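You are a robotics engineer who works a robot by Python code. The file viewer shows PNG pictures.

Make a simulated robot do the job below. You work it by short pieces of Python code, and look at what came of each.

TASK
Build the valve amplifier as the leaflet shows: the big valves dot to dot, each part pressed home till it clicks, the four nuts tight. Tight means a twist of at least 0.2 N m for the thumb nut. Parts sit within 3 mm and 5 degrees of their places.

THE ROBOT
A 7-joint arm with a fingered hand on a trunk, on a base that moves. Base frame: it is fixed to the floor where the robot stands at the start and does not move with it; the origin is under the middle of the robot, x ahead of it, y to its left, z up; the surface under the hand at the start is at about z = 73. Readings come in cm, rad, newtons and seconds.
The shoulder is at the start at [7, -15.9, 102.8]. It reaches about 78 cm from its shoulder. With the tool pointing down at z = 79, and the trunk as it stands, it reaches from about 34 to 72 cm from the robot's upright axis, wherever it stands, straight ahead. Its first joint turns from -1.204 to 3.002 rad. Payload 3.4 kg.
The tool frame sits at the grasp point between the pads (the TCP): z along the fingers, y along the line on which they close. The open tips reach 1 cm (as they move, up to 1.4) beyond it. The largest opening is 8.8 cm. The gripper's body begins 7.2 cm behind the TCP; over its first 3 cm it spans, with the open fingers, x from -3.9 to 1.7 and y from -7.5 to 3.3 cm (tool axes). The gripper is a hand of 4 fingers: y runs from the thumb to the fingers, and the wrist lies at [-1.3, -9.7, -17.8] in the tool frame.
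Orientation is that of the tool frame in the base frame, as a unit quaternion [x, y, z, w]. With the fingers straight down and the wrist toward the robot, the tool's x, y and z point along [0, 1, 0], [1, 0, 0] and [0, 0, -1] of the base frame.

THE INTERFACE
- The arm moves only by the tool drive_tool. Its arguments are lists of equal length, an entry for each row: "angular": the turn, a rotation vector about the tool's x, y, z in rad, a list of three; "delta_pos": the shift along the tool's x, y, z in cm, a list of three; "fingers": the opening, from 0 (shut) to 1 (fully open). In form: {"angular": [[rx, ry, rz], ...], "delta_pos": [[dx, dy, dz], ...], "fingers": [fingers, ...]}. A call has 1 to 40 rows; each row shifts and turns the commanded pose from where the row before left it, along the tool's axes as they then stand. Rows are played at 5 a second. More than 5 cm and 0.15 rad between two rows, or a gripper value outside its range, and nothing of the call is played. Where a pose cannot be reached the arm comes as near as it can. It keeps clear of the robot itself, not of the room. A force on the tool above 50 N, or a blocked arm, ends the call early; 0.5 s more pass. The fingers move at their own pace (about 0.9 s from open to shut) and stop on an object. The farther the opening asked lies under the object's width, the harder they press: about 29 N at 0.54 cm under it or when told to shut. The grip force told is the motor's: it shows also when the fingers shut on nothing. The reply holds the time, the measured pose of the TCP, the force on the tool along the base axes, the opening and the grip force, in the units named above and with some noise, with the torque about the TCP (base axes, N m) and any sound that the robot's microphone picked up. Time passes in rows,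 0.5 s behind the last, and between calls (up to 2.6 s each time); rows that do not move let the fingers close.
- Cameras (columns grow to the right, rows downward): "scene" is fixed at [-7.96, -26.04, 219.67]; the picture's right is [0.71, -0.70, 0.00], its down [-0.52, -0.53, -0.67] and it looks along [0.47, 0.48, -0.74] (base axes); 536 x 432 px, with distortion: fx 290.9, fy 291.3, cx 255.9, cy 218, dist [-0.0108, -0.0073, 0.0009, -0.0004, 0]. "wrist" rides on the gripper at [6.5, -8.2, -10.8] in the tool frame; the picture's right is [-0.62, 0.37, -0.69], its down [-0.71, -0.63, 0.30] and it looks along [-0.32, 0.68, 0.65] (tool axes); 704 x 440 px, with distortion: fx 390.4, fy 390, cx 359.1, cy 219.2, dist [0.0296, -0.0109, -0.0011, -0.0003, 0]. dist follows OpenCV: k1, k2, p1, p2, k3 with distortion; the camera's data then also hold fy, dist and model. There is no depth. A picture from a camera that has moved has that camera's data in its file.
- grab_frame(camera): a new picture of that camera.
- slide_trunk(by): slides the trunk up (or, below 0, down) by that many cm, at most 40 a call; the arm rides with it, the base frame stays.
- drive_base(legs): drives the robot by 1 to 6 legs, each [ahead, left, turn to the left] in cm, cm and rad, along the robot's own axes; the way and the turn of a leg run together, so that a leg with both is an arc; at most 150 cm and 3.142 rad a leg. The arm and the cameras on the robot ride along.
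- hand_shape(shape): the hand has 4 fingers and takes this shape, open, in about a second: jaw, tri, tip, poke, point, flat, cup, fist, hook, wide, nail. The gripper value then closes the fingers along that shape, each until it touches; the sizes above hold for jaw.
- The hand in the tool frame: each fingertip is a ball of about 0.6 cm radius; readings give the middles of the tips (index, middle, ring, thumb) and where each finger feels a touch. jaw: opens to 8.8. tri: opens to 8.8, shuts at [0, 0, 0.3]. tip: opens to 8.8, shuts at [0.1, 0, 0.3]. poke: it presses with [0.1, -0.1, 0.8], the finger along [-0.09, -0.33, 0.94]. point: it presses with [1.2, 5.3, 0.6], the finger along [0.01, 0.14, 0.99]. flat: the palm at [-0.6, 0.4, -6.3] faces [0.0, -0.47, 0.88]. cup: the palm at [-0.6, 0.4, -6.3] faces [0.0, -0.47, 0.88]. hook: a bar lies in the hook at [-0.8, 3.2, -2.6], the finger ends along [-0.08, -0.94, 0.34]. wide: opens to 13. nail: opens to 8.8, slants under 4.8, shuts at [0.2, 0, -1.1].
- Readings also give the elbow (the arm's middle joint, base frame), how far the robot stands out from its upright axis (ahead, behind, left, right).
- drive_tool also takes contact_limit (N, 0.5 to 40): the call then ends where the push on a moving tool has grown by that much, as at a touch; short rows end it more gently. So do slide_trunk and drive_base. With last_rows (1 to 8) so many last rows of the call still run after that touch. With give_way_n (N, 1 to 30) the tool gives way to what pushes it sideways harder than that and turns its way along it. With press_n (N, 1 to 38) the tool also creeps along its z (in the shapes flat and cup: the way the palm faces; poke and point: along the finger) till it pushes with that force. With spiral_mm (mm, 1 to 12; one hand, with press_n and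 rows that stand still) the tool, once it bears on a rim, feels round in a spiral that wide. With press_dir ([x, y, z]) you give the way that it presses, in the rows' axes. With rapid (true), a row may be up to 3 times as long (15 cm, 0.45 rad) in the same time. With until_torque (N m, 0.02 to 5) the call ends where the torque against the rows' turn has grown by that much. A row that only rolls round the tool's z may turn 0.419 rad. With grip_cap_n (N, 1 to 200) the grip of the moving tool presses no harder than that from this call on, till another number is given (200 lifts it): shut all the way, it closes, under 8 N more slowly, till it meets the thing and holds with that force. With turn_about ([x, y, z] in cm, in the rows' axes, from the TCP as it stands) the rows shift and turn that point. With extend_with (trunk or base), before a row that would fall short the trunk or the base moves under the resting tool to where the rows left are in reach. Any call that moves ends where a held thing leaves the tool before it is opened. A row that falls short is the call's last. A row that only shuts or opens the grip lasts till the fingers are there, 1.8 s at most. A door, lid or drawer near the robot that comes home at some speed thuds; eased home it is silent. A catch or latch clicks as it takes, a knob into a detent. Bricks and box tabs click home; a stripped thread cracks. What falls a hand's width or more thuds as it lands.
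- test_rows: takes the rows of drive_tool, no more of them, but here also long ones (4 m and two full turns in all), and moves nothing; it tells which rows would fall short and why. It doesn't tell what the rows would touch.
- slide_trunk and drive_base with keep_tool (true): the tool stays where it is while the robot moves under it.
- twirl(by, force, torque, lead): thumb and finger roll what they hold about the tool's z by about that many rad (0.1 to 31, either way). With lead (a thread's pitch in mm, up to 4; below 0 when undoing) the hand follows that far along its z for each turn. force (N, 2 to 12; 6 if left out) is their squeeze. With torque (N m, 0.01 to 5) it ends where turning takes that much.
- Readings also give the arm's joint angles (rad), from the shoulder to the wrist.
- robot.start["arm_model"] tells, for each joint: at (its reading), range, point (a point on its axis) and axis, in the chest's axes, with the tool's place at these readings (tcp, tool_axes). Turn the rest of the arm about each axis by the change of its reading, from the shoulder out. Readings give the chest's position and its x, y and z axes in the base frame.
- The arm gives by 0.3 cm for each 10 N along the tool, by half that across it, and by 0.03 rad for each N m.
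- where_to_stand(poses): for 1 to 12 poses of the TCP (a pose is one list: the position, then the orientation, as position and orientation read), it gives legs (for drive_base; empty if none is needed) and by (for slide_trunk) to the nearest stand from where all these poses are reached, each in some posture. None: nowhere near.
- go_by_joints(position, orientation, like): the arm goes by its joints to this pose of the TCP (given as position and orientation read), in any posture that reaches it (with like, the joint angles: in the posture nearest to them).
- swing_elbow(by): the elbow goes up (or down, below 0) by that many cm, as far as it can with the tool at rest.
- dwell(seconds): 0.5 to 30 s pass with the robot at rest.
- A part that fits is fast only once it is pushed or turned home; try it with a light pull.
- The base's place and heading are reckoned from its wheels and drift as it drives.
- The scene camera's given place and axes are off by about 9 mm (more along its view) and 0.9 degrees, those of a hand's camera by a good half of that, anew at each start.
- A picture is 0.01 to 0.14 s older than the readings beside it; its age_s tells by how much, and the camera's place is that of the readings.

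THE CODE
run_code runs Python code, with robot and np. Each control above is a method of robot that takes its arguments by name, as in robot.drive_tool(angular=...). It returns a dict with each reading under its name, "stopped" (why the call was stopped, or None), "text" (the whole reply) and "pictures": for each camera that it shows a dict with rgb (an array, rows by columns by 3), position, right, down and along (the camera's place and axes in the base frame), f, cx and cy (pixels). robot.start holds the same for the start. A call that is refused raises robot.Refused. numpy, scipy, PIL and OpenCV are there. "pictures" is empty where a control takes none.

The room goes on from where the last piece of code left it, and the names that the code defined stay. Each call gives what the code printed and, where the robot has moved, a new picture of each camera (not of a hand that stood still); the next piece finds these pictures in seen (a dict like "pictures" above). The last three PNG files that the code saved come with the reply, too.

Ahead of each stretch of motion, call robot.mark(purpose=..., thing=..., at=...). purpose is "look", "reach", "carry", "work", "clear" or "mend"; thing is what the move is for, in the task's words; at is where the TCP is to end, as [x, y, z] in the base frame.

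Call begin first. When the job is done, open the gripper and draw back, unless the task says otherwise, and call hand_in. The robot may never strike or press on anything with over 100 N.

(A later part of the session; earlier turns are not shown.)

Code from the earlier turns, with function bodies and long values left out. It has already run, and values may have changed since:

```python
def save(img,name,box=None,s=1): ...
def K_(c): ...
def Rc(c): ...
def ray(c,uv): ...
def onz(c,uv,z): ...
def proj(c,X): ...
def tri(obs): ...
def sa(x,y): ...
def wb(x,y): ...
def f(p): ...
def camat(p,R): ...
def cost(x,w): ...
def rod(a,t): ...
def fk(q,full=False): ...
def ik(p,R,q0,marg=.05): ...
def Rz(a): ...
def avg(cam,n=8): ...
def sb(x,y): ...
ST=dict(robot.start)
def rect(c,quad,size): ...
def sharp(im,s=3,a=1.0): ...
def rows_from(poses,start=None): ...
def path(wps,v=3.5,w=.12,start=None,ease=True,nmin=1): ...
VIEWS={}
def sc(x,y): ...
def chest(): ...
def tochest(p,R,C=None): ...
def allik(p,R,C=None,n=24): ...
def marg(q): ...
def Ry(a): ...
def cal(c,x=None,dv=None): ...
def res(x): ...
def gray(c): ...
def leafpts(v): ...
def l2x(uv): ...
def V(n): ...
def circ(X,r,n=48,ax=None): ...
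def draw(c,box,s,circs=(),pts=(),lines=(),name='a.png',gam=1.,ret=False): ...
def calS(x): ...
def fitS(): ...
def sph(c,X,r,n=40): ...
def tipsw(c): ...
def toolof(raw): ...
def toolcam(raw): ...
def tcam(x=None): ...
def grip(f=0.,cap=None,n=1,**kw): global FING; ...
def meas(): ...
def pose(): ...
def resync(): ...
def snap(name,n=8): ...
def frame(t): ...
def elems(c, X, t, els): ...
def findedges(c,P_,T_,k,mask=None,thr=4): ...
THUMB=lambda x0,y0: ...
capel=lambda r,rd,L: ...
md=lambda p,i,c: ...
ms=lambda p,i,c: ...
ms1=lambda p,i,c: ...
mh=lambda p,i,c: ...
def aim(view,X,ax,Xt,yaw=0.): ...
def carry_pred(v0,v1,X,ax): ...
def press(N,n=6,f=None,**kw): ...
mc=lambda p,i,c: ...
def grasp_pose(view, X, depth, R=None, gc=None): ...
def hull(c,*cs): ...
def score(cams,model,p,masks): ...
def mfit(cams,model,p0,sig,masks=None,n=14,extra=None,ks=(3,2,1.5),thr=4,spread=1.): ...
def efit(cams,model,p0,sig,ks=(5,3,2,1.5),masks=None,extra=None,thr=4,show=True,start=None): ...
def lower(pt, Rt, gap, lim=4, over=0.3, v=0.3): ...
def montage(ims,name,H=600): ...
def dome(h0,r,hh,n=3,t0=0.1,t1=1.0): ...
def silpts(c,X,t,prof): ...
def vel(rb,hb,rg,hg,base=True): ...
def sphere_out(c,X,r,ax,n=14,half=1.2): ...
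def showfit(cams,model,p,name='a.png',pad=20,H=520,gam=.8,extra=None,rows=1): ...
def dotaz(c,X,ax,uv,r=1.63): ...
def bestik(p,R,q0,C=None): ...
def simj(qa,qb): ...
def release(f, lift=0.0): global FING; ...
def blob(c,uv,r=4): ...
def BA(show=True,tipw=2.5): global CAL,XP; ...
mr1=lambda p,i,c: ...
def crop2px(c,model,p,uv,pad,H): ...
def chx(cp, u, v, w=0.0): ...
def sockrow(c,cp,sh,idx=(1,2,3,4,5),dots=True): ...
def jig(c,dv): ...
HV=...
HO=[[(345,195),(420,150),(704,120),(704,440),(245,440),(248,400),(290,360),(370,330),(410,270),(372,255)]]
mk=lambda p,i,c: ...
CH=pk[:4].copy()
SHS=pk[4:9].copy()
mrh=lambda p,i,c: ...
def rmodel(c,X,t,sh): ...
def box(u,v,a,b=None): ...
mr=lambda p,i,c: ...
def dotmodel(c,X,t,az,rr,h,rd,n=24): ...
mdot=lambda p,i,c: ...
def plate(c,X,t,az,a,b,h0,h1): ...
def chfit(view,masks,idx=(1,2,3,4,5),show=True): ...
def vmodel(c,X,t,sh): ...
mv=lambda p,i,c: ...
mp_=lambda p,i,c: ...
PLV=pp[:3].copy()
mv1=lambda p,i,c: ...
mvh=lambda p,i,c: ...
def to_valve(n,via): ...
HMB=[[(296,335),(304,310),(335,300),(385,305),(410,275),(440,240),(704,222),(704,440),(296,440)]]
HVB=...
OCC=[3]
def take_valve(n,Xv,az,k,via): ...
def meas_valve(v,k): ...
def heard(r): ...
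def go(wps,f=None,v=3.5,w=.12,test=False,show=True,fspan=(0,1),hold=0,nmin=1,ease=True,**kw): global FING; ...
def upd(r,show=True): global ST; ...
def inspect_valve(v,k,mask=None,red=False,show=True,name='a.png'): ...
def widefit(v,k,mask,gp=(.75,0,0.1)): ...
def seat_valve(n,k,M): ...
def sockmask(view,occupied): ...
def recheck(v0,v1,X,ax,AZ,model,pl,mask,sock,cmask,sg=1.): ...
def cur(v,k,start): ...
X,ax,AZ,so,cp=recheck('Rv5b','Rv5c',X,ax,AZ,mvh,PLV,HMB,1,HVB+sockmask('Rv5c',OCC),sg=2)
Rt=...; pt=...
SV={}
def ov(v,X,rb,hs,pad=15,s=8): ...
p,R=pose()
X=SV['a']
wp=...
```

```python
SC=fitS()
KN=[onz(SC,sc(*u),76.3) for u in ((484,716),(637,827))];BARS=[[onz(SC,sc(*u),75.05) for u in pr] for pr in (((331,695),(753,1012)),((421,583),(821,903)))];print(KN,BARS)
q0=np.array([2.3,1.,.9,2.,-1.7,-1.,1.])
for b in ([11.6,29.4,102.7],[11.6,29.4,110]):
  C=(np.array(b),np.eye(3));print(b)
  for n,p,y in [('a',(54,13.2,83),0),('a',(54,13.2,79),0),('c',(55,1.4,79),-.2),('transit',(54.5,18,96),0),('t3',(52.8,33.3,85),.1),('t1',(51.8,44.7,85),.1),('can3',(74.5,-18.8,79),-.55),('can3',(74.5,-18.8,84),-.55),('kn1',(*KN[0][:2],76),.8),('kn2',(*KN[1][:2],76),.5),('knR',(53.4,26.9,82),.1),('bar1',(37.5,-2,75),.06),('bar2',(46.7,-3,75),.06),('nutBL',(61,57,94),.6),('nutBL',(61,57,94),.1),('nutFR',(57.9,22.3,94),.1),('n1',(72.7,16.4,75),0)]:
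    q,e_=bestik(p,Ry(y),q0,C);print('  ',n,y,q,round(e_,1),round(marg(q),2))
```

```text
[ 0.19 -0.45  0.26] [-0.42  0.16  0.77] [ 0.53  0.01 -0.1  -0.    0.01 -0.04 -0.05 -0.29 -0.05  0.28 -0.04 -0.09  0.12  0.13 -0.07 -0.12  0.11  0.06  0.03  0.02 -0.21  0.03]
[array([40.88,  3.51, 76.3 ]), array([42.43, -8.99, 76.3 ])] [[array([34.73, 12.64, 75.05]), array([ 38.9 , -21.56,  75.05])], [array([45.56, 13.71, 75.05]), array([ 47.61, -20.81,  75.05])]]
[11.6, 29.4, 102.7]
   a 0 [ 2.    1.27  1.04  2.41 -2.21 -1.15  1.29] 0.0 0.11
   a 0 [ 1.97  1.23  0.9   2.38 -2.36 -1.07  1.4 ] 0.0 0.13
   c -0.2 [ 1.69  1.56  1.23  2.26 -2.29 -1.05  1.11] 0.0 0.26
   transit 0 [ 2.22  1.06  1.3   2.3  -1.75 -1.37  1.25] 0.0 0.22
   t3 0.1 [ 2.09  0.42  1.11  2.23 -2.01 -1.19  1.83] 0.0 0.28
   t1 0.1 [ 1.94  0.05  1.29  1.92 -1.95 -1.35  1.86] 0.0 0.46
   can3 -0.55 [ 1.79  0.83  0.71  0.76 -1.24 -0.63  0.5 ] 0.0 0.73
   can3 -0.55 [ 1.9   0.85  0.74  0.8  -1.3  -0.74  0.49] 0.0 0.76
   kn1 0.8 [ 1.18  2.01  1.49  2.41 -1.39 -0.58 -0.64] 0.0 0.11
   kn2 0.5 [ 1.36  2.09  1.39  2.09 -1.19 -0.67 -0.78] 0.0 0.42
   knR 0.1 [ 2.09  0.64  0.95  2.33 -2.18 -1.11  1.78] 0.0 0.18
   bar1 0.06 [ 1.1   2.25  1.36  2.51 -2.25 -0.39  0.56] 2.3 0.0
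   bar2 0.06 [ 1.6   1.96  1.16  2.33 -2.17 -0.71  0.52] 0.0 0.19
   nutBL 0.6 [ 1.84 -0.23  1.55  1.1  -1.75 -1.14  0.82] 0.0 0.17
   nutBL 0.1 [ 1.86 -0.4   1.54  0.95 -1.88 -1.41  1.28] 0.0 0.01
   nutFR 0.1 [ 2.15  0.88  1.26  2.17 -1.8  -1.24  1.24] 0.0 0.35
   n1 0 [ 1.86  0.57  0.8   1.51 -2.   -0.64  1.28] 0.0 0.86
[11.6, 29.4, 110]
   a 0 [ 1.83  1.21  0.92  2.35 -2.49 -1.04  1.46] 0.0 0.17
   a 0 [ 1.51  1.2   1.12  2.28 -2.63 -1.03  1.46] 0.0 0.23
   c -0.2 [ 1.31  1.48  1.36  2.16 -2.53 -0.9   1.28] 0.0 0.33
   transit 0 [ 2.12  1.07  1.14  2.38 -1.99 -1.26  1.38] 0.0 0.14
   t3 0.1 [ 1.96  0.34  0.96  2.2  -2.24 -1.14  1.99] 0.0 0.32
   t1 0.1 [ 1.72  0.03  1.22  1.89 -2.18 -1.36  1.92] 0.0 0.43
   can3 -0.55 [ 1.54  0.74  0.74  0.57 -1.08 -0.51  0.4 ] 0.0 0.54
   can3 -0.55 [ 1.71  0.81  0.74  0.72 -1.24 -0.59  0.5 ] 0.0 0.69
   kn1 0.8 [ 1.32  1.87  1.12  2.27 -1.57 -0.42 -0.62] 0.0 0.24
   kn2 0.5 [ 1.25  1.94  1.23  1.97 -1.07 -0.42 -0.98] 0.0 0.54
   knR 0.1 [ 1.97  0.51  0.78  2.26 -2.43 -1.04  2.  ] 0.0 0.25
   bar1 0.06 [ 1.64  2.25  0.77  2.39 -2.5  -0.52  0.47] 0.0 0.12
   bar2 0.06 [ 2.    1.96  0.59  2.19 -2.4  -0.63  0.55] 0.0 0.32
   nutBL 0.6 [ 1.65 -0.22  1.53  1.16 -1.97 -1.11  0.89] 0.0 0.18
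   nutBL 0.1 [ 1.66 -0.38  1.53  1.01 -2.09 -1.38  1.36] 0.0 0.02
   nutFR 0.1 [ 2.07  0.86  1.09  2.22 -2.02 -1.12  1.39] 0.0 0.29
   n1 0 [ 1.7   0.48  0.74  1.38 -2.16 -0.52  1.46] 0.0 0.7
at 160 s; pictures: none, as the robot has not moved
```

```python
TG=[('a',(54,13.2,83),0),('transit',(54.5,18,96),0),('t3',(52.8,33.3,85),.1),('can3',(74.5,-18.8,79),-.55),('can3h',(74,-18,88),-.55),('kn1',(*KN[0][:2],76),.8),('knR',(53.4,26.9,82),.1),('bar1',(36.8,-4.5,75),.12),('bar2',(46.7,-3,75),.06),('nutBL',(61,57,94),.6),('nutBL',(61,57,94),.1),('nutFL',(55,56.5,94),.6)]
print([t[0] for t in TG])
for b in ([9.5,33,102.7],[9,31,102.7],[10,35,102.7],[8,33,102.7]):
    C=(np.array(b),np.eye(3));print(b,[(round(float(marg(q)),2) if e_<.1 else -round(float(e_),1)) for q,e_ in [bestik(p,Ry(y),q0,C) for n,p,y in TG]])
```

```text
['a', 'transit', 't3', 'can3', 'can3h', 'kn1', 'knR', 'bar1', 'bar2', 'nutBL', 'nutBL', 'nutFL']
[9.5, 33, 102.7] [0.21, 0.29, 0.28, -3.3, -0.8, 0.26, 0.21, 0.2, 0.34, 0.29, 0.14, 0.36]
[9, 31, 102.7] [0.21, 0.31, 0.34, -1.8, 0.36, 0.22, 0.26, 0.14, 0.3, 0.19, 0.04, 0.29]
[10, 35, 102.7] [0.2, 0.27, 0.23, -4.9, -2.3, 0.31, 0.18, 0.26, 0.39, 0.37, 0.23, 0.44]
[8, 33, 102.7] [0.26, 0.35, 0.33, -6.2, -3.6, 0.3, 0.27, 0.22, 0.38, 0.26, 0.11, 0.35]
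at 160 s; pictures: none, as the robot has not moved
```

```python
p,R=pose()
go([(p+[0,0,5],R),((60,47,97),Ry(.1))],v=3.8)
X=SV['a'];robot.mark(purpose='reach',thing='small valve',at=[X[0],X[1],78.8])
r=upd(robot.drive_base(legs=[[-7.3,-5.8,0]]));resync();print(r['robot x, y, heading'],r['chest position'])
wp=[((53.5,30,97),Ry(0.05)),((54,18,96),Ry(0)),((X[0],X[1],90),Ry(0)),((X[0],X[1],83.2),Ry(0))]
assert go(wp,test=True)
go(wp,f=.5,v=3.8,fspan=(.3,.7),hold=1);snap('Ha');save(VIEWS['Ha']['rgb'],'a.png',(170,230,400,400),6)
```

```text
t=161.9 p=[60.17, 47.12, 97.22] F=[0.0, -0.4, -0.4] T=[-0.04, 0.04, -0.05] w=4.73 g=0.1
   err [0.17 0.12 0.22] [ 0.25 -0.07  0.11] q [2.578, 0.15, 1.059, 1.922, -1.356, -0.979, 1.546]
t=163.3 p=[53.01, 41.28, 97.16] F=[0.1, 0.4, -0.5] T=[-0.01, 0.02, -0.02] w=4.73 g=0.1
[10.56, 30.87, 0.003] [10.55, 30.87, 102.48]
t=166.8 p=[54.13, 13.35, 83.28] F=[0.4, -0.5, 0.0] T=[-0.02, -0.03, 0.0] w=4.39 g=0.1
   err [0.17 0.12 0.08] [-0.    0.16  0.08] q [2.484, 1.134, 0.524, 2.363, -2.124, -0.955, 1.349]
at 167 s; pictures: scene, wrist, a.png
```

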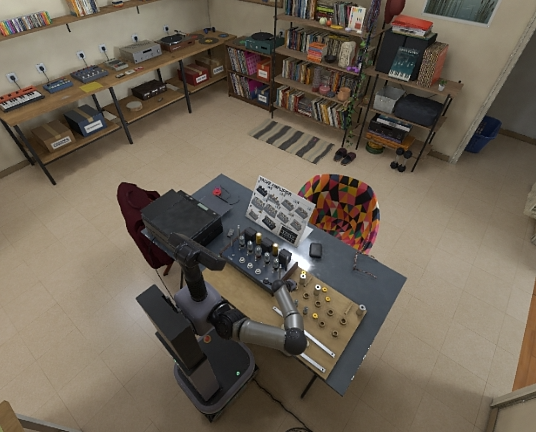

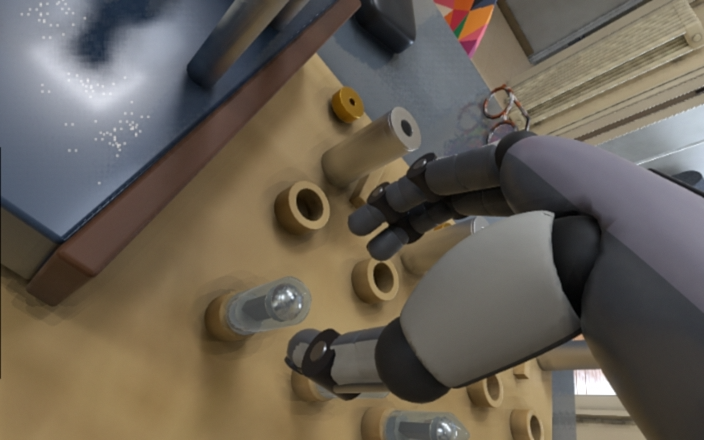

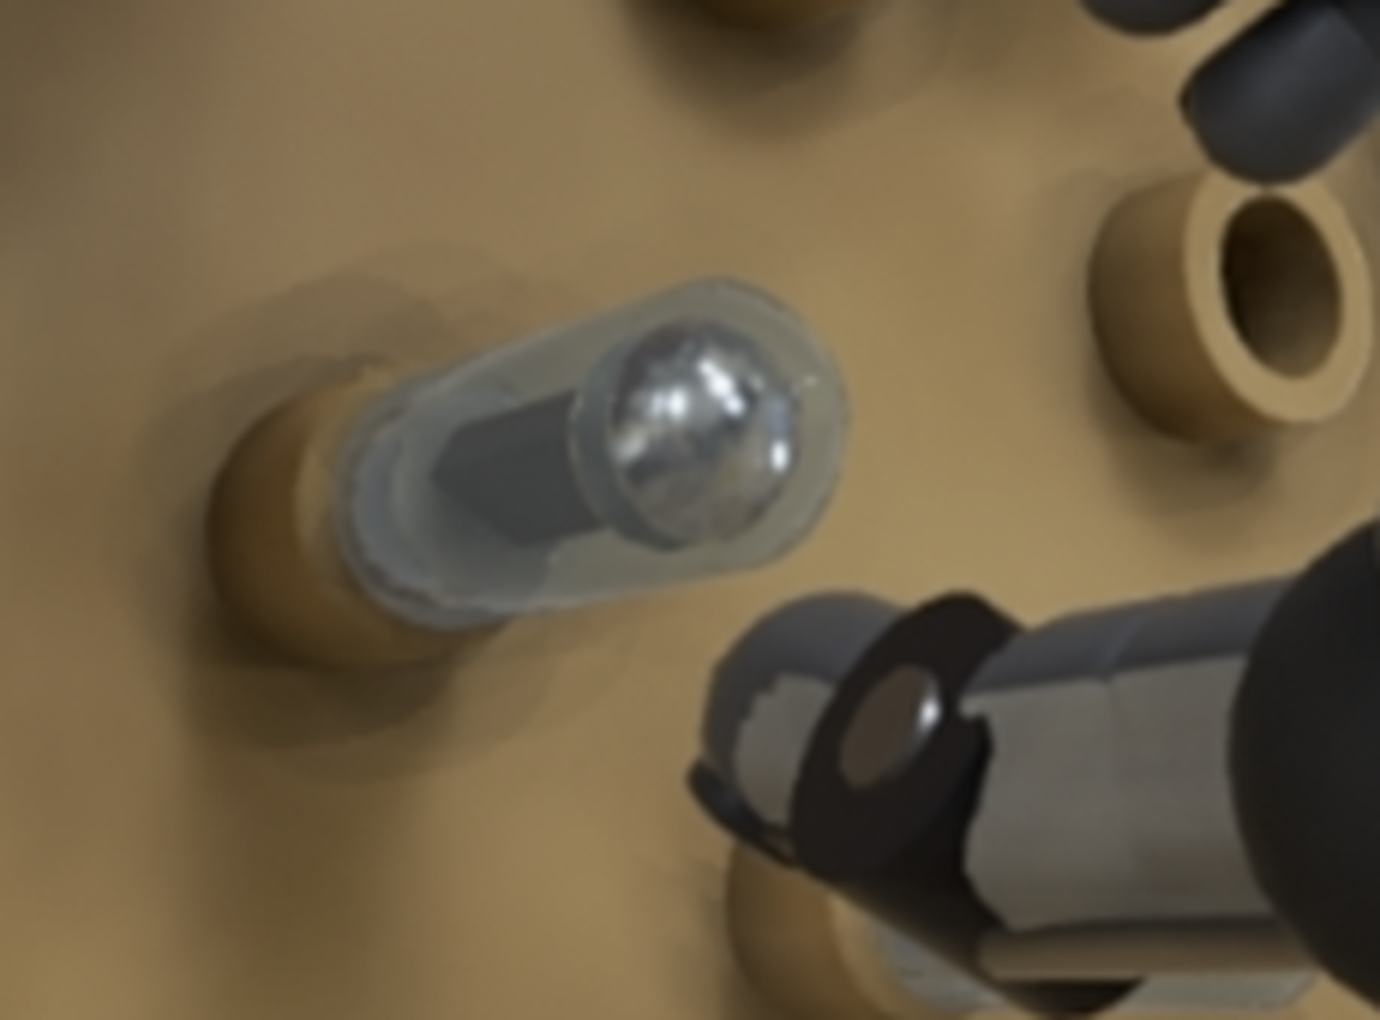

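```python
def smodel(c,X,t,sh,holder=True):
    rg,hb,rb,hgt,rgt,hs,rs,htop,rtop,rh,hh=sh
    els=[('c',hb,rb,(-1.3,1.3),16),('s',.9,rg,3.3,rg,10),('c',hgt,rgt,(-1.3,1.3),12),('c',htop,rtop,(np.pi-1.3,np.pi+1.3),14)]
    if holder: els+=[('c',0,rh,(-1.2,1.2),14),('c',-hh,rh,(-1.3,1.3),14)]
    return elems(c,X,t,els)
items=[('Ha','a'),('G','c'),('C','b'),('C','c'),('B','a')];cams=[V(v) for v,n in items]
ms_=lambda p,i,c:smodel(c,np.r_[SV[items[i][1]][:2],75.55]+p[11+3*i:14+3*i],(0,0),p[:11])
sh0=[1.0,.15,.93,3.45,.8,0,0,4.15,.9,1.22,1.25]
showfit(cams,ms_,np.r_[sh0,[0]*15],'b.png',pad=8,H=400)
ps=efit(cams,ms_,sh0+[0]*15,[.04,.15,.05,.25,.06,.01,.01,.25,.08,.06,.15]+[.4,.4,.1]+[.12]*12,ks=(4,3,2.5,2,1.5),thr=1.5)
showfit(cams,ms_,ps,'a.png',pad=8,H=400)
```

```text
fit [1.019, 0.317, 1.008, 3.341, 0.779, 0.0, 0.0, 4.103, 1.011, 1.157, 1.624, -0.012, 0.164, 0.068, 0.105, 0.069, 0.103, -0.019, 0.035, -0.032, -0.029, -0.04, 0.032, -0.01, 0.02, -0.074] sd [0.004, 0.031, 0.009, 0.033, 0.009, 0.007, 0.007, 0.03, 0.01, 0.009, 0.019, 0.019, 0.014, 0.04, 0.005, 0.026, 0.046, 0.011, 0.014, 0.068, 0.011, 0.025, 0.06, 0.012, 0.027, 0.063] n [88, 67, 87, 86, 89] med px 0.28
at 167 s; pictures: none, as the robot has not moved
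```

View /workdir/runs/start0/a.png

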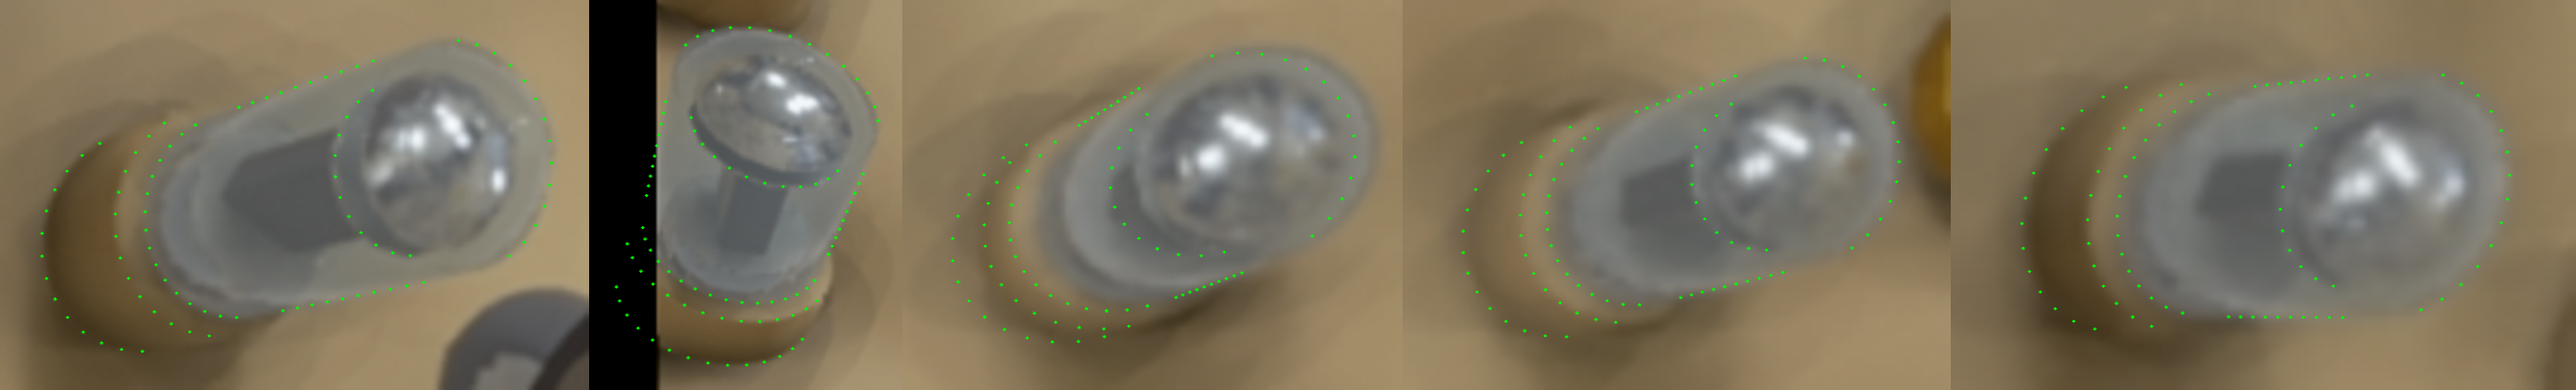

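```python
SHSM=ps[:11].copy();Xa=np.r_[SV['a'][:2],75.55]+ps[11:14]
TU,TV=-7.36,5.75
def take_small(view,Xa,k,via,thing='small valve',hg=3.5,cap=12,zt=81.7,hov=3.3):
    pt,Rt=grasp_pose(view,Xa+[0,0,hg],0,gc=np.array([-.03,-.1]))
    go([(pt+[0,0,2.6],Rt),(pt,Rt)],v=1.6,w=.1);r=grip(0,cap);snap('g'+view)
    assert r['width']>.6
    p,R=pose();y0=np.arctan2(R[1,1],R[0,1]);y1=.09;S=chx(CH,TU,(2-k)*TV)
    wp=[(p+[0,0,2.5],R),(p+[0,0,9],R)]+[(q,Ry(y0+(y1-y0)*(i+1)/len(via))) for i,q in enumerate(via)]+[((S[0],S[1],zt+hg+hov+4),Ry(y1)),((S[0],S[1],zt+hg+hov),Ry(y1))]
    assert go(wp,test=True)
    robot.mark(purpose='carry',thing=thing,at=[S[0],S[1],zt+hg])
    go(wp,v=3.6,hold=1);snap('P'+view)
take_small('Ha',Xa,3,[(53.5,17,95.5),(53,27,96.3)])
save(VIEWS['PHa']['rgb'],'a.png',(150,200,430,400),5)
```

```text
t=168.2 p=[54.15, 13.28, 79.2] F=[-0.6, 0.0, -0.5] T=[0.01, -0.02, 0.01] w=4.39 g=0.0
   err [0.24 0.02 0.06] [-0.    0.16  0.16] q [2.347, 1.107, 0.503, 2.344, -2.3, -0.904, 1.466]
t=170.5 p=[54.15, 13.27, 79.19] F=[0.3, 0.3, 0.4] T=[0.02, -0.01, 0.04] w=1.55 g=9.2
   > mean force: [0.08, 0.04, 0.1]
   > touch: [[0.58, 0.83, 0.33], [-0.48, 0.8, 0.38], -, [0.02, -1.03, 0.23]]
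   tips [[0.8, 1.29, 0.29], [-0.68, 1.07, 0.29], [-2.11, -0.54, -5.02], [0.01, -1.4, 0.21]]
t=173.5 p=[53.01, 33.35, 88.87] F=[-0.5, -0.6, -0.3] T=[0.01, -0.01, 0.02] w=1.33 g=12.3
   > touch: [[0.81, 0.86, 0.34], [-0.55, 0.83, 0.41], -, [0.05, -1.0, 0.21]]
   err [0.18 0.06 0.37] [-0.25  0.07 -0.05] q [2.436, 0.365, 0.918, 2.211, -1.768, -0.946, 1.77]
at 173 s; pictures: scene, wrist, a.png
```

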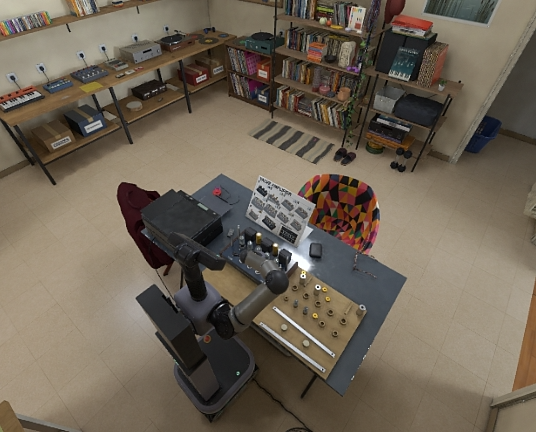

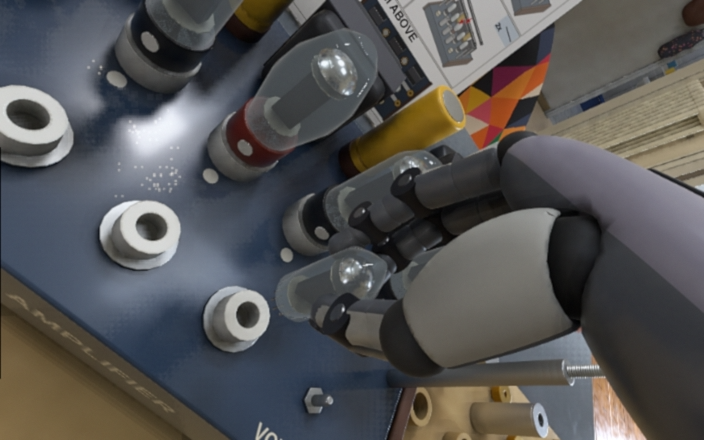

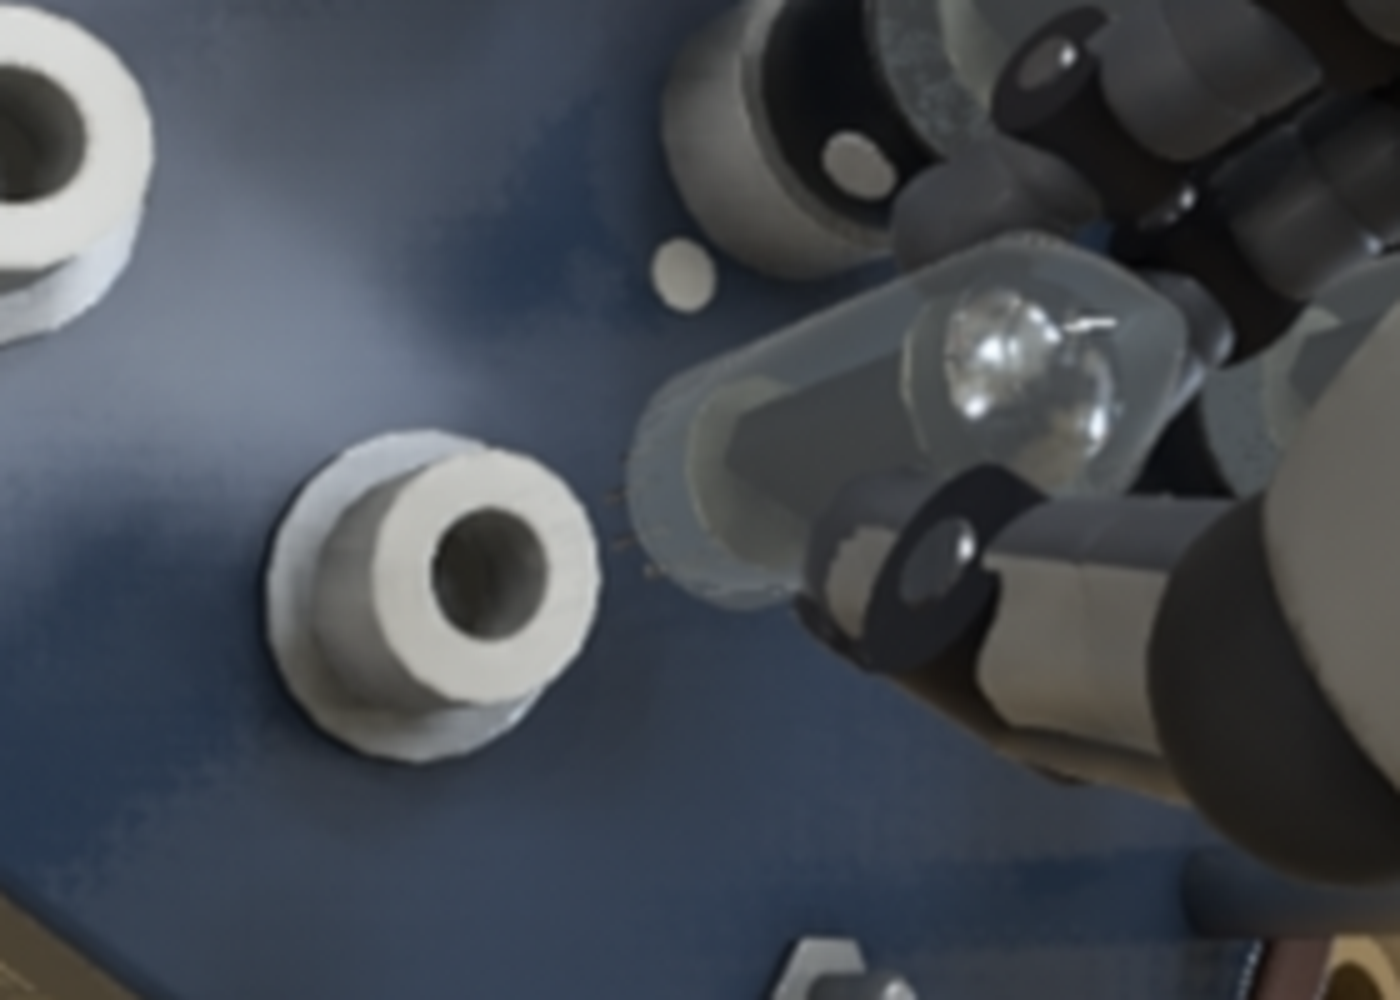

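```python
def frontrow(c,cp,sh,idx=(1,2,3),top=True,dots=True):
    tu,tv,tw,ro,ri,rf,wf=sh;P_=[];T_=[]
    for k in (1,2,3):
        els=[('c',wf-tw,rf,(-1.9,1.9),24)]
        if k in idx: els+=[('c',0,ro,'full',30),('c',0,ri,'full',20)]
        a,b=elems(c,chx(cp,tu,(2-k)*tv,tw),(0,0),els);P_.append(a);T_.append(b)
    if dots:
        for k in range(1,6):
            a,b=elems(c,chx(cp,SHS[2],(3-k)*SHS[0],SHS[3]),(0,0),[('c',0,SHS[4],'full',12)]);P_.append(a);T_.append(b)
    return np.concatenate(P_),np.concatenate(T_)
HS=[[(272,290),(285,272),(330,228),(360,190),(500,130),(704,130),(704,440),(400,380),(340,352),(310,325),(285,325)]]
cams=[V('PHa'),V('A'),V('h8')]
mf=lambda p,i,c:frontrow(c,p[7+4*i:11+4*i],p[:7])
c=cams[0];d=onz(c,(286,255),CH[2]+SHS[3])-chx(CH,SHS[2],-SHS[0],SHS[3]);print(d)
pf=efit(cams,mf,[TU,TV,-.14,1.2,.6,1.62,-1.5]+list(CH+[d[0],d[1],0,0])+list(CH)+list(CH+[.087,.1,0,0]),[.1,.06,.15,.08,.05,.08,.1]+[.2,.2,.15,.01]+[.04,.04,.04,.001]*2,ks=(5,4,3,2,1.5),masks=[HS,HO,HV])
SHT=pf[:7].copy();cp=pf[7:11].copy();CH1=cp.copy()
def smodel2(c,X,t,sh):
    rg,hb,rb,hgt,rgt,hm,rm,htop,rtop=sh
    return elems(c,X,t,[('c',hb,rb,(-1.35,1.35),18),('s',.9,rg,3.9,rg,12),('c',hgt,rgt,(-1.3,1.3),12),('c',hm,rm,(-1.3,1.3),10),('c',htop,rtop,(np.pi-1.35,np.pi-.7),5),('c',htop,rtop,(np.pi+.7,np.pi+1.35),5)])
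SH2=np.array([1.019,.3,1.0,3.341,.779,.9,.78,4.103,1.011])
tp,tR=toolof(VIEWS['PHa']);TMS=[[(307,322),(312,298),(330,290),(350,290),(385,298),(405,265),(440,240),(704,222),(704,440),(307,440)]]
cams2=[V('PHa'),V('Ha')]
mm=lambda p,i,c:smodel2(c,p[9:12] if i==0 else Xa,p[12:14] if i==0 else (0,0),p[:9])
pm=mfit(cams2,mm,[*SH2,*(tp+tR@[0,-.05,3.55]),0,0],[.005,.08,.02,.02,.005,.15,.03,.02,.01,.2,.2,.08,.05,.05],n=8,masks=[TMS,None],thr=1.5)
SH2=pm[:9].copy();Xs,ax=pm[9:12],frame(pm[12:14])[:,2];so=chx(cp,SHT[0],-SHT[1],SHT[2])
print('base in tool',tR.T@(Xs-tp),'grip',tR.T@(Xs+3.3*ax-tp),'base',Xs,'socket',so)
draw(c,(90,190,400,370),4.8,[mm(pm,0,c)[0],frontrow(c,cp,SHT)[0]])
```

```text
[-0.1   0.19  0.  ]
fit [-7.398, 5.791, -0.088, 1.173, 0.611, 1.588, -1.311, 59.654, 39.832, 81.873, 0.088, 59.673, 39.687, 81.943, 0.087, 59.744, 39.767, 81.936, 0.087] sd [0.007, 0.006, 0.017, 0.002, 0.002, 0.003, 0.021, 0.01, 0.004, 0.015, 0.0, 0.007, 0.005, 0.019, 0.0, 0.006, 0.006, 0.018, 0.001] n [236, 221, 51] med px 0.12
scores [10.2  10.2  10.2  10.2  10.2  10.18]
fit [1.018, 0.288, 1.004, 3.326, 0.78, 0.863, 0.797, 4.112, 1.013, 52.983, 33.499, 85.221, 0.048, 0.03] sd [0.003, 0.021, 0.007, 0.011, 0.003, 0.026, 0.011, 0.011, 0.005, 0.023, 0.015, 0.038, 0.007, 0.004] n [55, 72] med px 0.22
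base in tool [ 0.02 -0.06  3.45] grip [0.1  0.1  0.16] base [52.98 33.5  85.22] socket [52.79 33.41 81.78]
at 173 s; pictures: a.png
```

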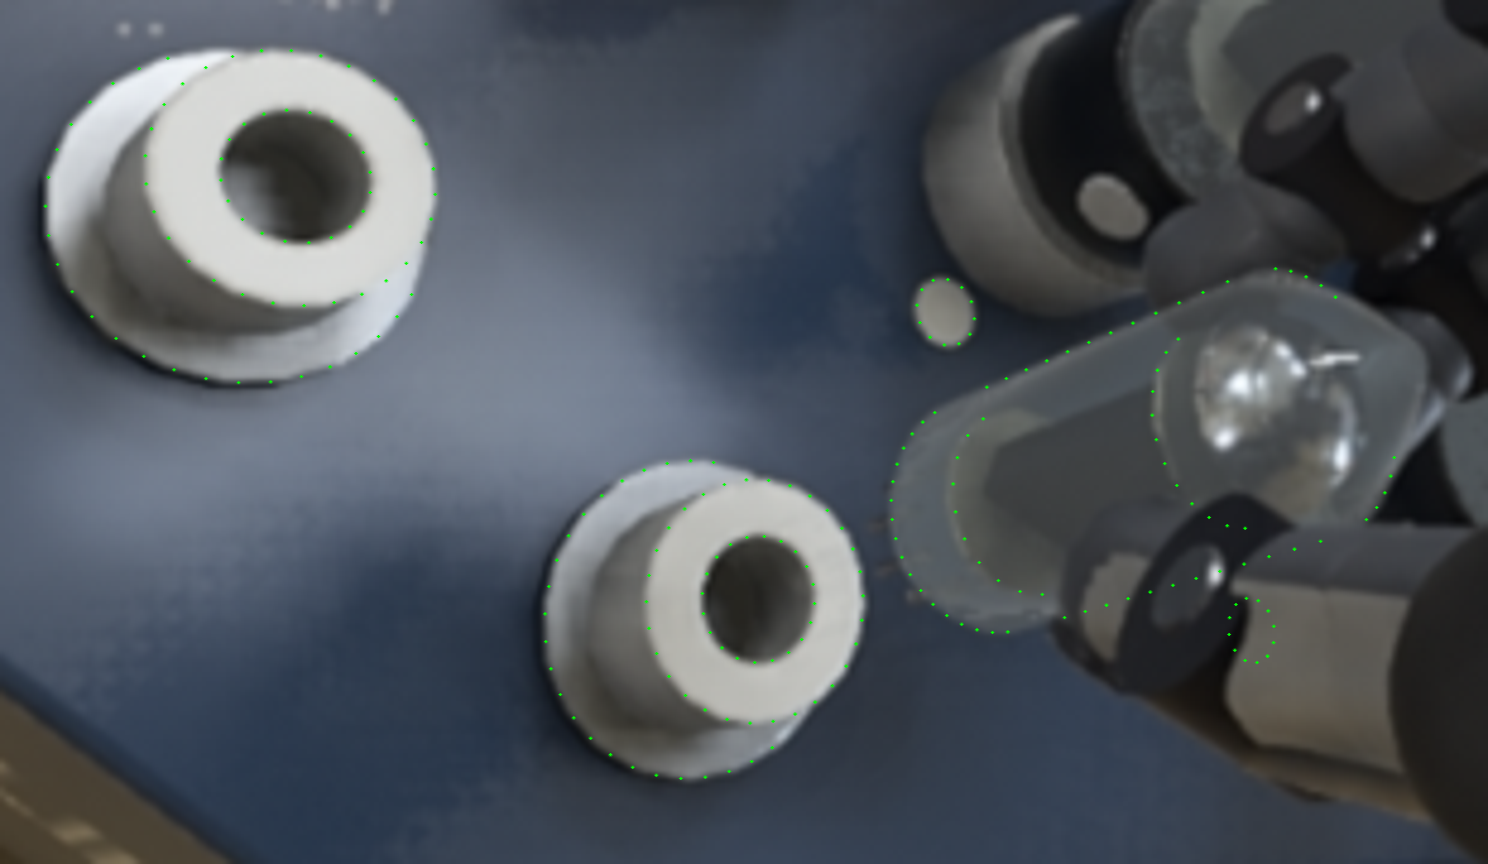

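```python
msh=lambda p,i,c:smodel2(c,p[:3],p[3:5],SH2)
EMPTY=[1,2,3];INST={}
def frontfit(v,extra_mask=(),idx=None,show=True):
    c=V(v);mk=list(HS)+list(extra_mask)
    for k,(r_,h_) in INST.items():
        b=chx(CH1,SHT[0],(2-k)*SHT[1],SHT[2]);mk.append(hull(c,circ(b+[0,0,h_[0]],r_),circ(b+[0,0,h_[1]],r_)))
    return efit([c],lambda p,i,c:frontrow(c,p,SHT,idx if idx is not None else EMPTY),CH1,[.15,.15,.15,.004],masks=[mk],ks=(6,4,3,2,1.5),show=show)
def small_check(v,k,prev=None,mask=None):
    c=V(v);tp,tR=toolof(VIEWS[v]);mask=TMS if mask is None else mask
    if prev is None: p=mfit([c],msh,[*(tp+tR@[0,-.05,3.5]),0,0],[.2,.2,.12,.05,.05],n=8,masks=[mask],thr=1.5)
    else:
        X1,a=carry_pred(prev[0],v,prev[1],prev[2]);p=mfit([c],msh,[*X1,*(a[:2]/a[2])],[.08,.08,.05,.02,.02],n=4,masks=[mask],thr=1.5)
    ax=frame(p[3:5])[:,2];cp=frontfit(v,[hull(c,circ(p[:3]-.5*ax,.8),circ(p[:3]+.2*ax,1.1),circ(p[:3]+4*ax,1.1))]);so=chx(cp,SHT[0],(2-k)*SHT[1],SHT[2])
    print('base in tool',tR.T@(p[:3]-tp),'base-socket',p[:3]-so,'tilt',p[3:5]*57.3)
    draw(c,(150,200,420,370),4.5,[msh(p,0,c)[0],frontrow(c,cp,SHT)[0]])
    return v,p[:3],ax,so
def seat_small(M,k,n):
    v,X,ax,so=M
    pt,Rt=aim(v,X,ax,so+[0,0,1.5]);go([(pt,Rt)],v=.7,w=.04,nmin=3,hold=1);snap('Q'+n)
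    v,X,ax,so=M=small_check('Q'+n,k,M);assert np.linalg.norm((X-so)[:2])<.45
    pt,Rt=aim(v,X,ax,so+[0,0,1.2]);robot.mark(purpose='work',thing='small valve',at=(pt-[0,0,1.2]).tolist())
    rem=lower(pt,Rt,1.2,lim=5,over=.6,v=.25);h=heard(ST)
    if not h and rem<.5: press(10,5);h=heard(ST)
    snap('R'+n);small_check('R'+n,k,M);return h
h=seat_small(('PHa',Xs,ax,so),3,'a')
```

```text
t=174.9 p=[52.54, 33.31, 86.58] F=[0.0, 0.0, -0.6] T=[0.01, 0.0, -0.02] w=1.33 g=11.7
   > touch: [[0.71, 0.91, 0.27], [-0.55, 0.82, 0.38], -, [0.03, -0.98, 0.21]]
   err [0.07 0.21 0.02] [-0.21 -0.03  0.03] q [2.402, 0.356, 0.878, 2.279, -1.958, -0.939, 1.95]
scores [6.08 6.08 6.08 6.08]
fit [52.553, 33.462, 83.117, 0.007, -0.002] sd [0.017, 0.011, 0.026, 0.005, 0.003] n [55] med px 0.25
fit [59.521, 39.796, 81.969, 0.089] sd [0.004, 0.004, 0.007, 0.0] n [213] med px 0.14
base in tool [ 0.03 -0.1   3.46] base-socket [-0.11  0.09  1.24] tilt [ 0.42 -0.09]
t=176.9 p=[52.62, 32.99, 85.63] F=[1.4, -0.1, 1.4] T=[-0.03, -0.05, 0.0] w=1.42 g=11.9
   > touch: [[0.55, 1.0, 0.25], [-0.43, 0.72, 0.55], -, [0.06, -1.0, 0.17]]
   > stopped in row 7: the force on the tool changed by as much as was asked
   err [ 0.06 -0.03  0.91] [-0.11  0.22  0.03] q [2.381, 0.349, 0.86, 2.283, -2.002, -0.937, 1.981]
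   (resynced)
   left to seat 0.29
t=178.1 p=[52.52, 33.1, 85.45] F=[1.1, -0.6, 8.6] T=[-0.03, -0.01, -0.02] w=1.35 g=11.9
   > mean force: [0.57, -0.42, 5.88]
   > touch: [[0.56, 0.84, 0.32], [-0.49, 0.74, 0.61], -, [-0.05, -1.04, 0.19]]
scores [5.46 5.45 5.39 5.38]
fit [52.768, 33.349, 82.067, -0.019, -0.018] sd [0.019, 0.011, 0.026, 0.005, 0.003] n [55] med px 0.33
fit [59.609, 39.807, 82.001, 0.085] sd [0.005, 0.004, 0.007, 0.0] n [201] med px 0.17
base in tool [ 0.05 -0.01  3.41] base-socket [ 0.04 -0.06  0.16] tilt [-1.09 -1.02]
at 178 s; pictures: scene, wrist, a.png
```

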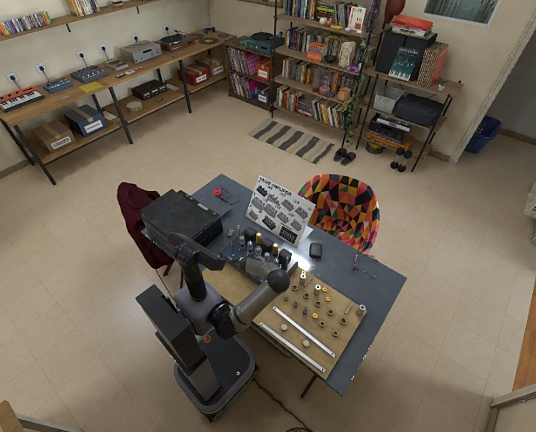

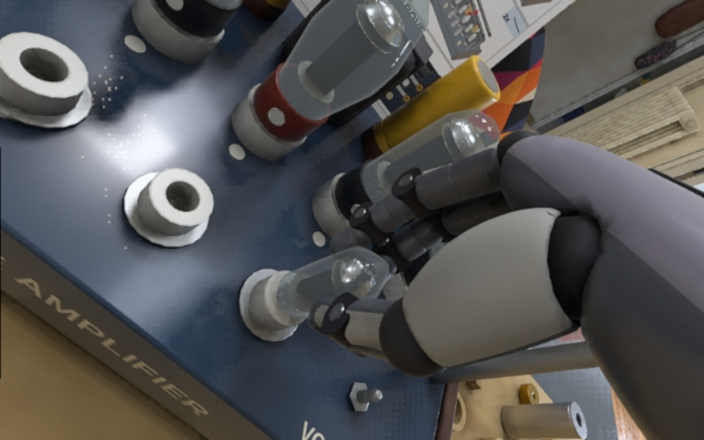

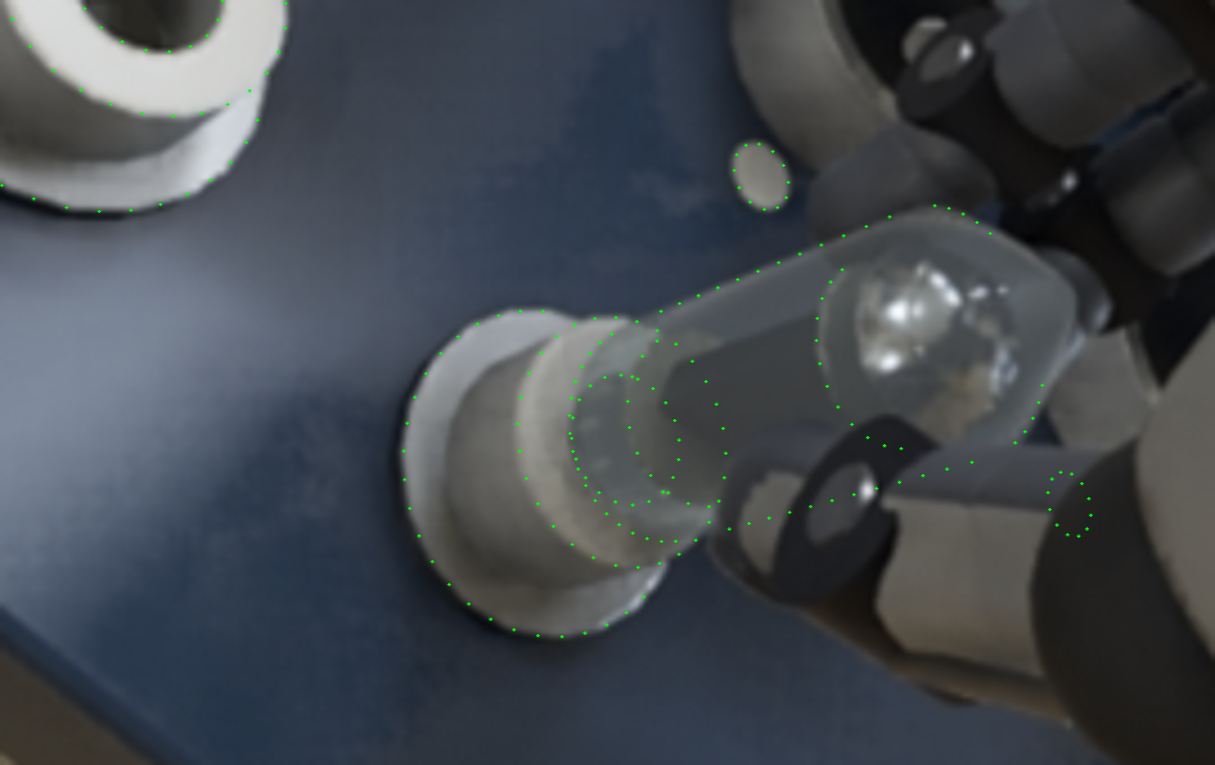

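```python
press(17,6,grip_cap_n=20);h=heard(ST);snap('Ra2');M=small_check('Ra2',3)
```

```text
t=179.6 p=[52.64, 33.14, 85.05] F=[0.7, -0.9, 14.0] T=[-0.01, -0.04, -0.03] w=1.28 g=20.3
   > mean force: [1.16, -1.18, 10.79]
   > touch: [[0.59, 0.9, 0.36], [-0.44, 0.87, 0.76], -, [-0.17, -0.96, 0.25]]
   > heard: snap
scores [5.26 5.13 5.13 5.12 5.12 5.12]
fit [52.835, 33.225, 81.668, -0.004, -0.015] sd [0.023, 0.012, 0.035, 0.006, 0.003] n [56] med px 0.25
fit [59.603, 39.68, 81.907, 0.087] sd [0.005, 0.004, 0.006, 0.0] n [199] med px 0.15
base in tool [ 0.09 -0.08  3.29] base-socket [ 0.1  -0.04 -0.15] tilt [-0.22 -0.84]
at 180 s; pictures: scene, wrist, a.png
```

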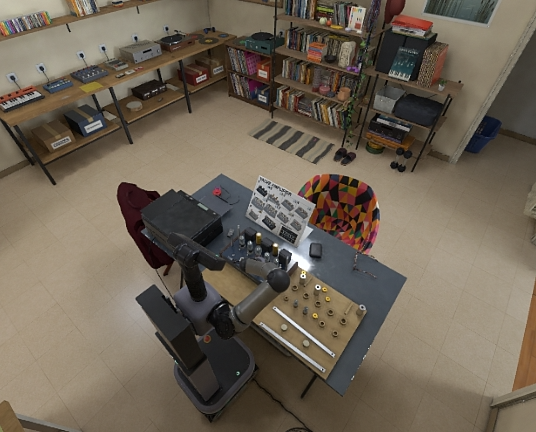

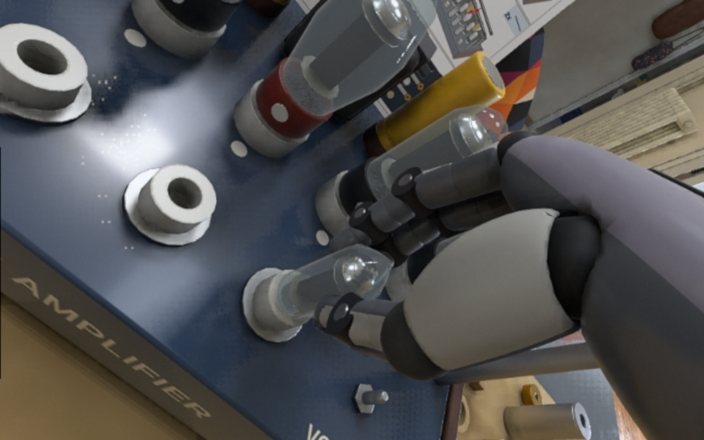

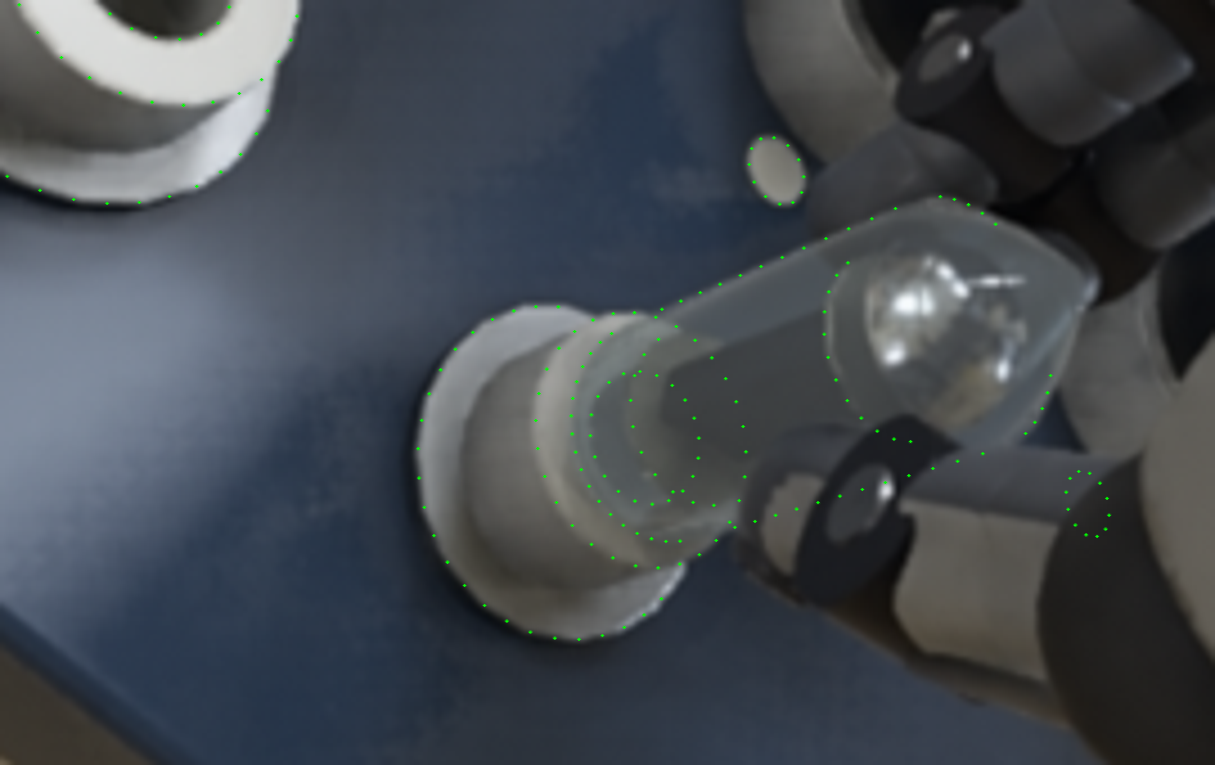

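```python
EMPTY.remove(3);INST[3]=(1.15,(.2,4.6))
ms1_=lambda p,i,c:smodel(c,p[:3],(0,0),SHSM)
def to_small(n,via,yaw):
    X=SV[n];p,R=pose();y0=np.arctan2(R[1,1],R[0,1])
    wp=[(p+[0,0,4],R)]+[(q,Ry(y0+(yaw-y0)*(i+1)/(len(via)+1))) for i,q in enumerate(via)]+[((X[0],X[1],83.2),Ry(yaw))]
    assert go(wp,test=True)
    robot.mark(purpose='reach',thing='small valve',at=[X[0],X[1],79.1])
    go(wp,f=.5,v=3.8,fspan=(.4,.8),hold=1);snap('H'+n);c=V('H'+n)
    Xv=mfit([c],ms1_,[X[0]-.02,X[1]+.15,75.6],[.2,.2,.1],n=5,thr=1.5,masks=[[[(283,350),(295,325),(330,325),(400,310),(420,270),(704,200),(704,440),(283,440)]]])
    showfit([c],ms1_,Xv,'b.png',pad=20,H=450);return Xv
robot.mark(purpose='clear',thing='small valve',at=[52.6,33.2,90])
release(.42,lift=.7)
Xb=to_small('b',[(52.3,30,95.5),(53.3,18,96),(54.3,9,90)],-.1)
take_small('Hb',Xb,2,[(53.5,16,95.5),(52.8,26,96.3),(52.3,35,95.5)],cap=18)
M=small_check('PHb',2)
```

```text
t=181.1 p=[52.61, 33.02, 84.93] F=[-0.3, -0.2, -0.3] T=[0.0, 0.03, -0.03] w=3.62 g=0.0
t=184.3 p=[54.27, 7.43, 83.12] F=[0.7, 1.3, -0.3] T=[-0.01, 0.04, 0.0] w=4.22 g=0.1
   err [-0.09 -0.05 -0.08] [ 0.07 -0.25 -0.11] q [2.571, 1.396, 0.464, 2.328, -2.14, -1.058, 1.162]
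scores [4.35 4.35 4.35 4.35 4.35]
fit [54.418, 7.449, 75.663] sd [0.013, 0.012, 0.028] n [89] med px 0.31
t=185.7 p=[54.67, 7.32, 79.32] F=[-0.6, 0.0, 0.6] T=[-0.01, -0.01, 0.01] w=4.22 g=0.1
   err [0.04 0.   0.09] [ 0.07 -0.25 -0.11] q [2.45, 1.342, 0.429, 2.297, -2.274, -0.953, 1.272]
t=187.8 p=[54.67, 7.33, 79.31] F=[0.0, 0.1, -0.1] T=[0.01, 0.03, 0.01] w=1.21 g=17.7
   > mean force: [0.06, -0.04, 0.23]
   > touch: [[0.44, 1.05, 0.26], [-0.6, 1.03, 0.34], -, [0.0, -0.91, 0.28]]
   tips [[0.76, 1.33, 0.31], [-0.77, 1.2, 0.33], [-2.1, -0.6, -5.08], [-0.04, -1.2, 0.23]]
t=191.5 p=[52.55, 38.85, 88.39] F=[0.2, 0.3, 0.9] T=[-0.02, 0.02, 0.04] w=1.22 g=18.0
   > touch: [[0.58, 1.01, 0.27], [-0.57, 1.0, 0.29], -, [0.1, -0.86, 0.35]]
   err [ 0.22 -0.17 -0.11] [-0.24 -0.09 -0.13] q [2.372, 0.19, 1.016, 2.093, -1.723, -0.997, 1.838]
scores [5.6  5.6  5.6  5.59 5.59 5.59]
fit [52.43, 38.741, 84.848, 0.05, 0.013] sd [0.024, 0.016, 0.044, 0.007, 0.004] n [53] med px 0.33
fit [59.541, 39.738, 81.894, 0.088] sd [0.005, 0.004, 0.01, 0.001] n [208] med px 0.14
base in tool [-0.15 -0.01  3.46] base-socket [ 0.26 -0.35  3.04] tilt [2.84 0.73]
at 191 s; pictures: scene, wrist, b.png, a.png
```

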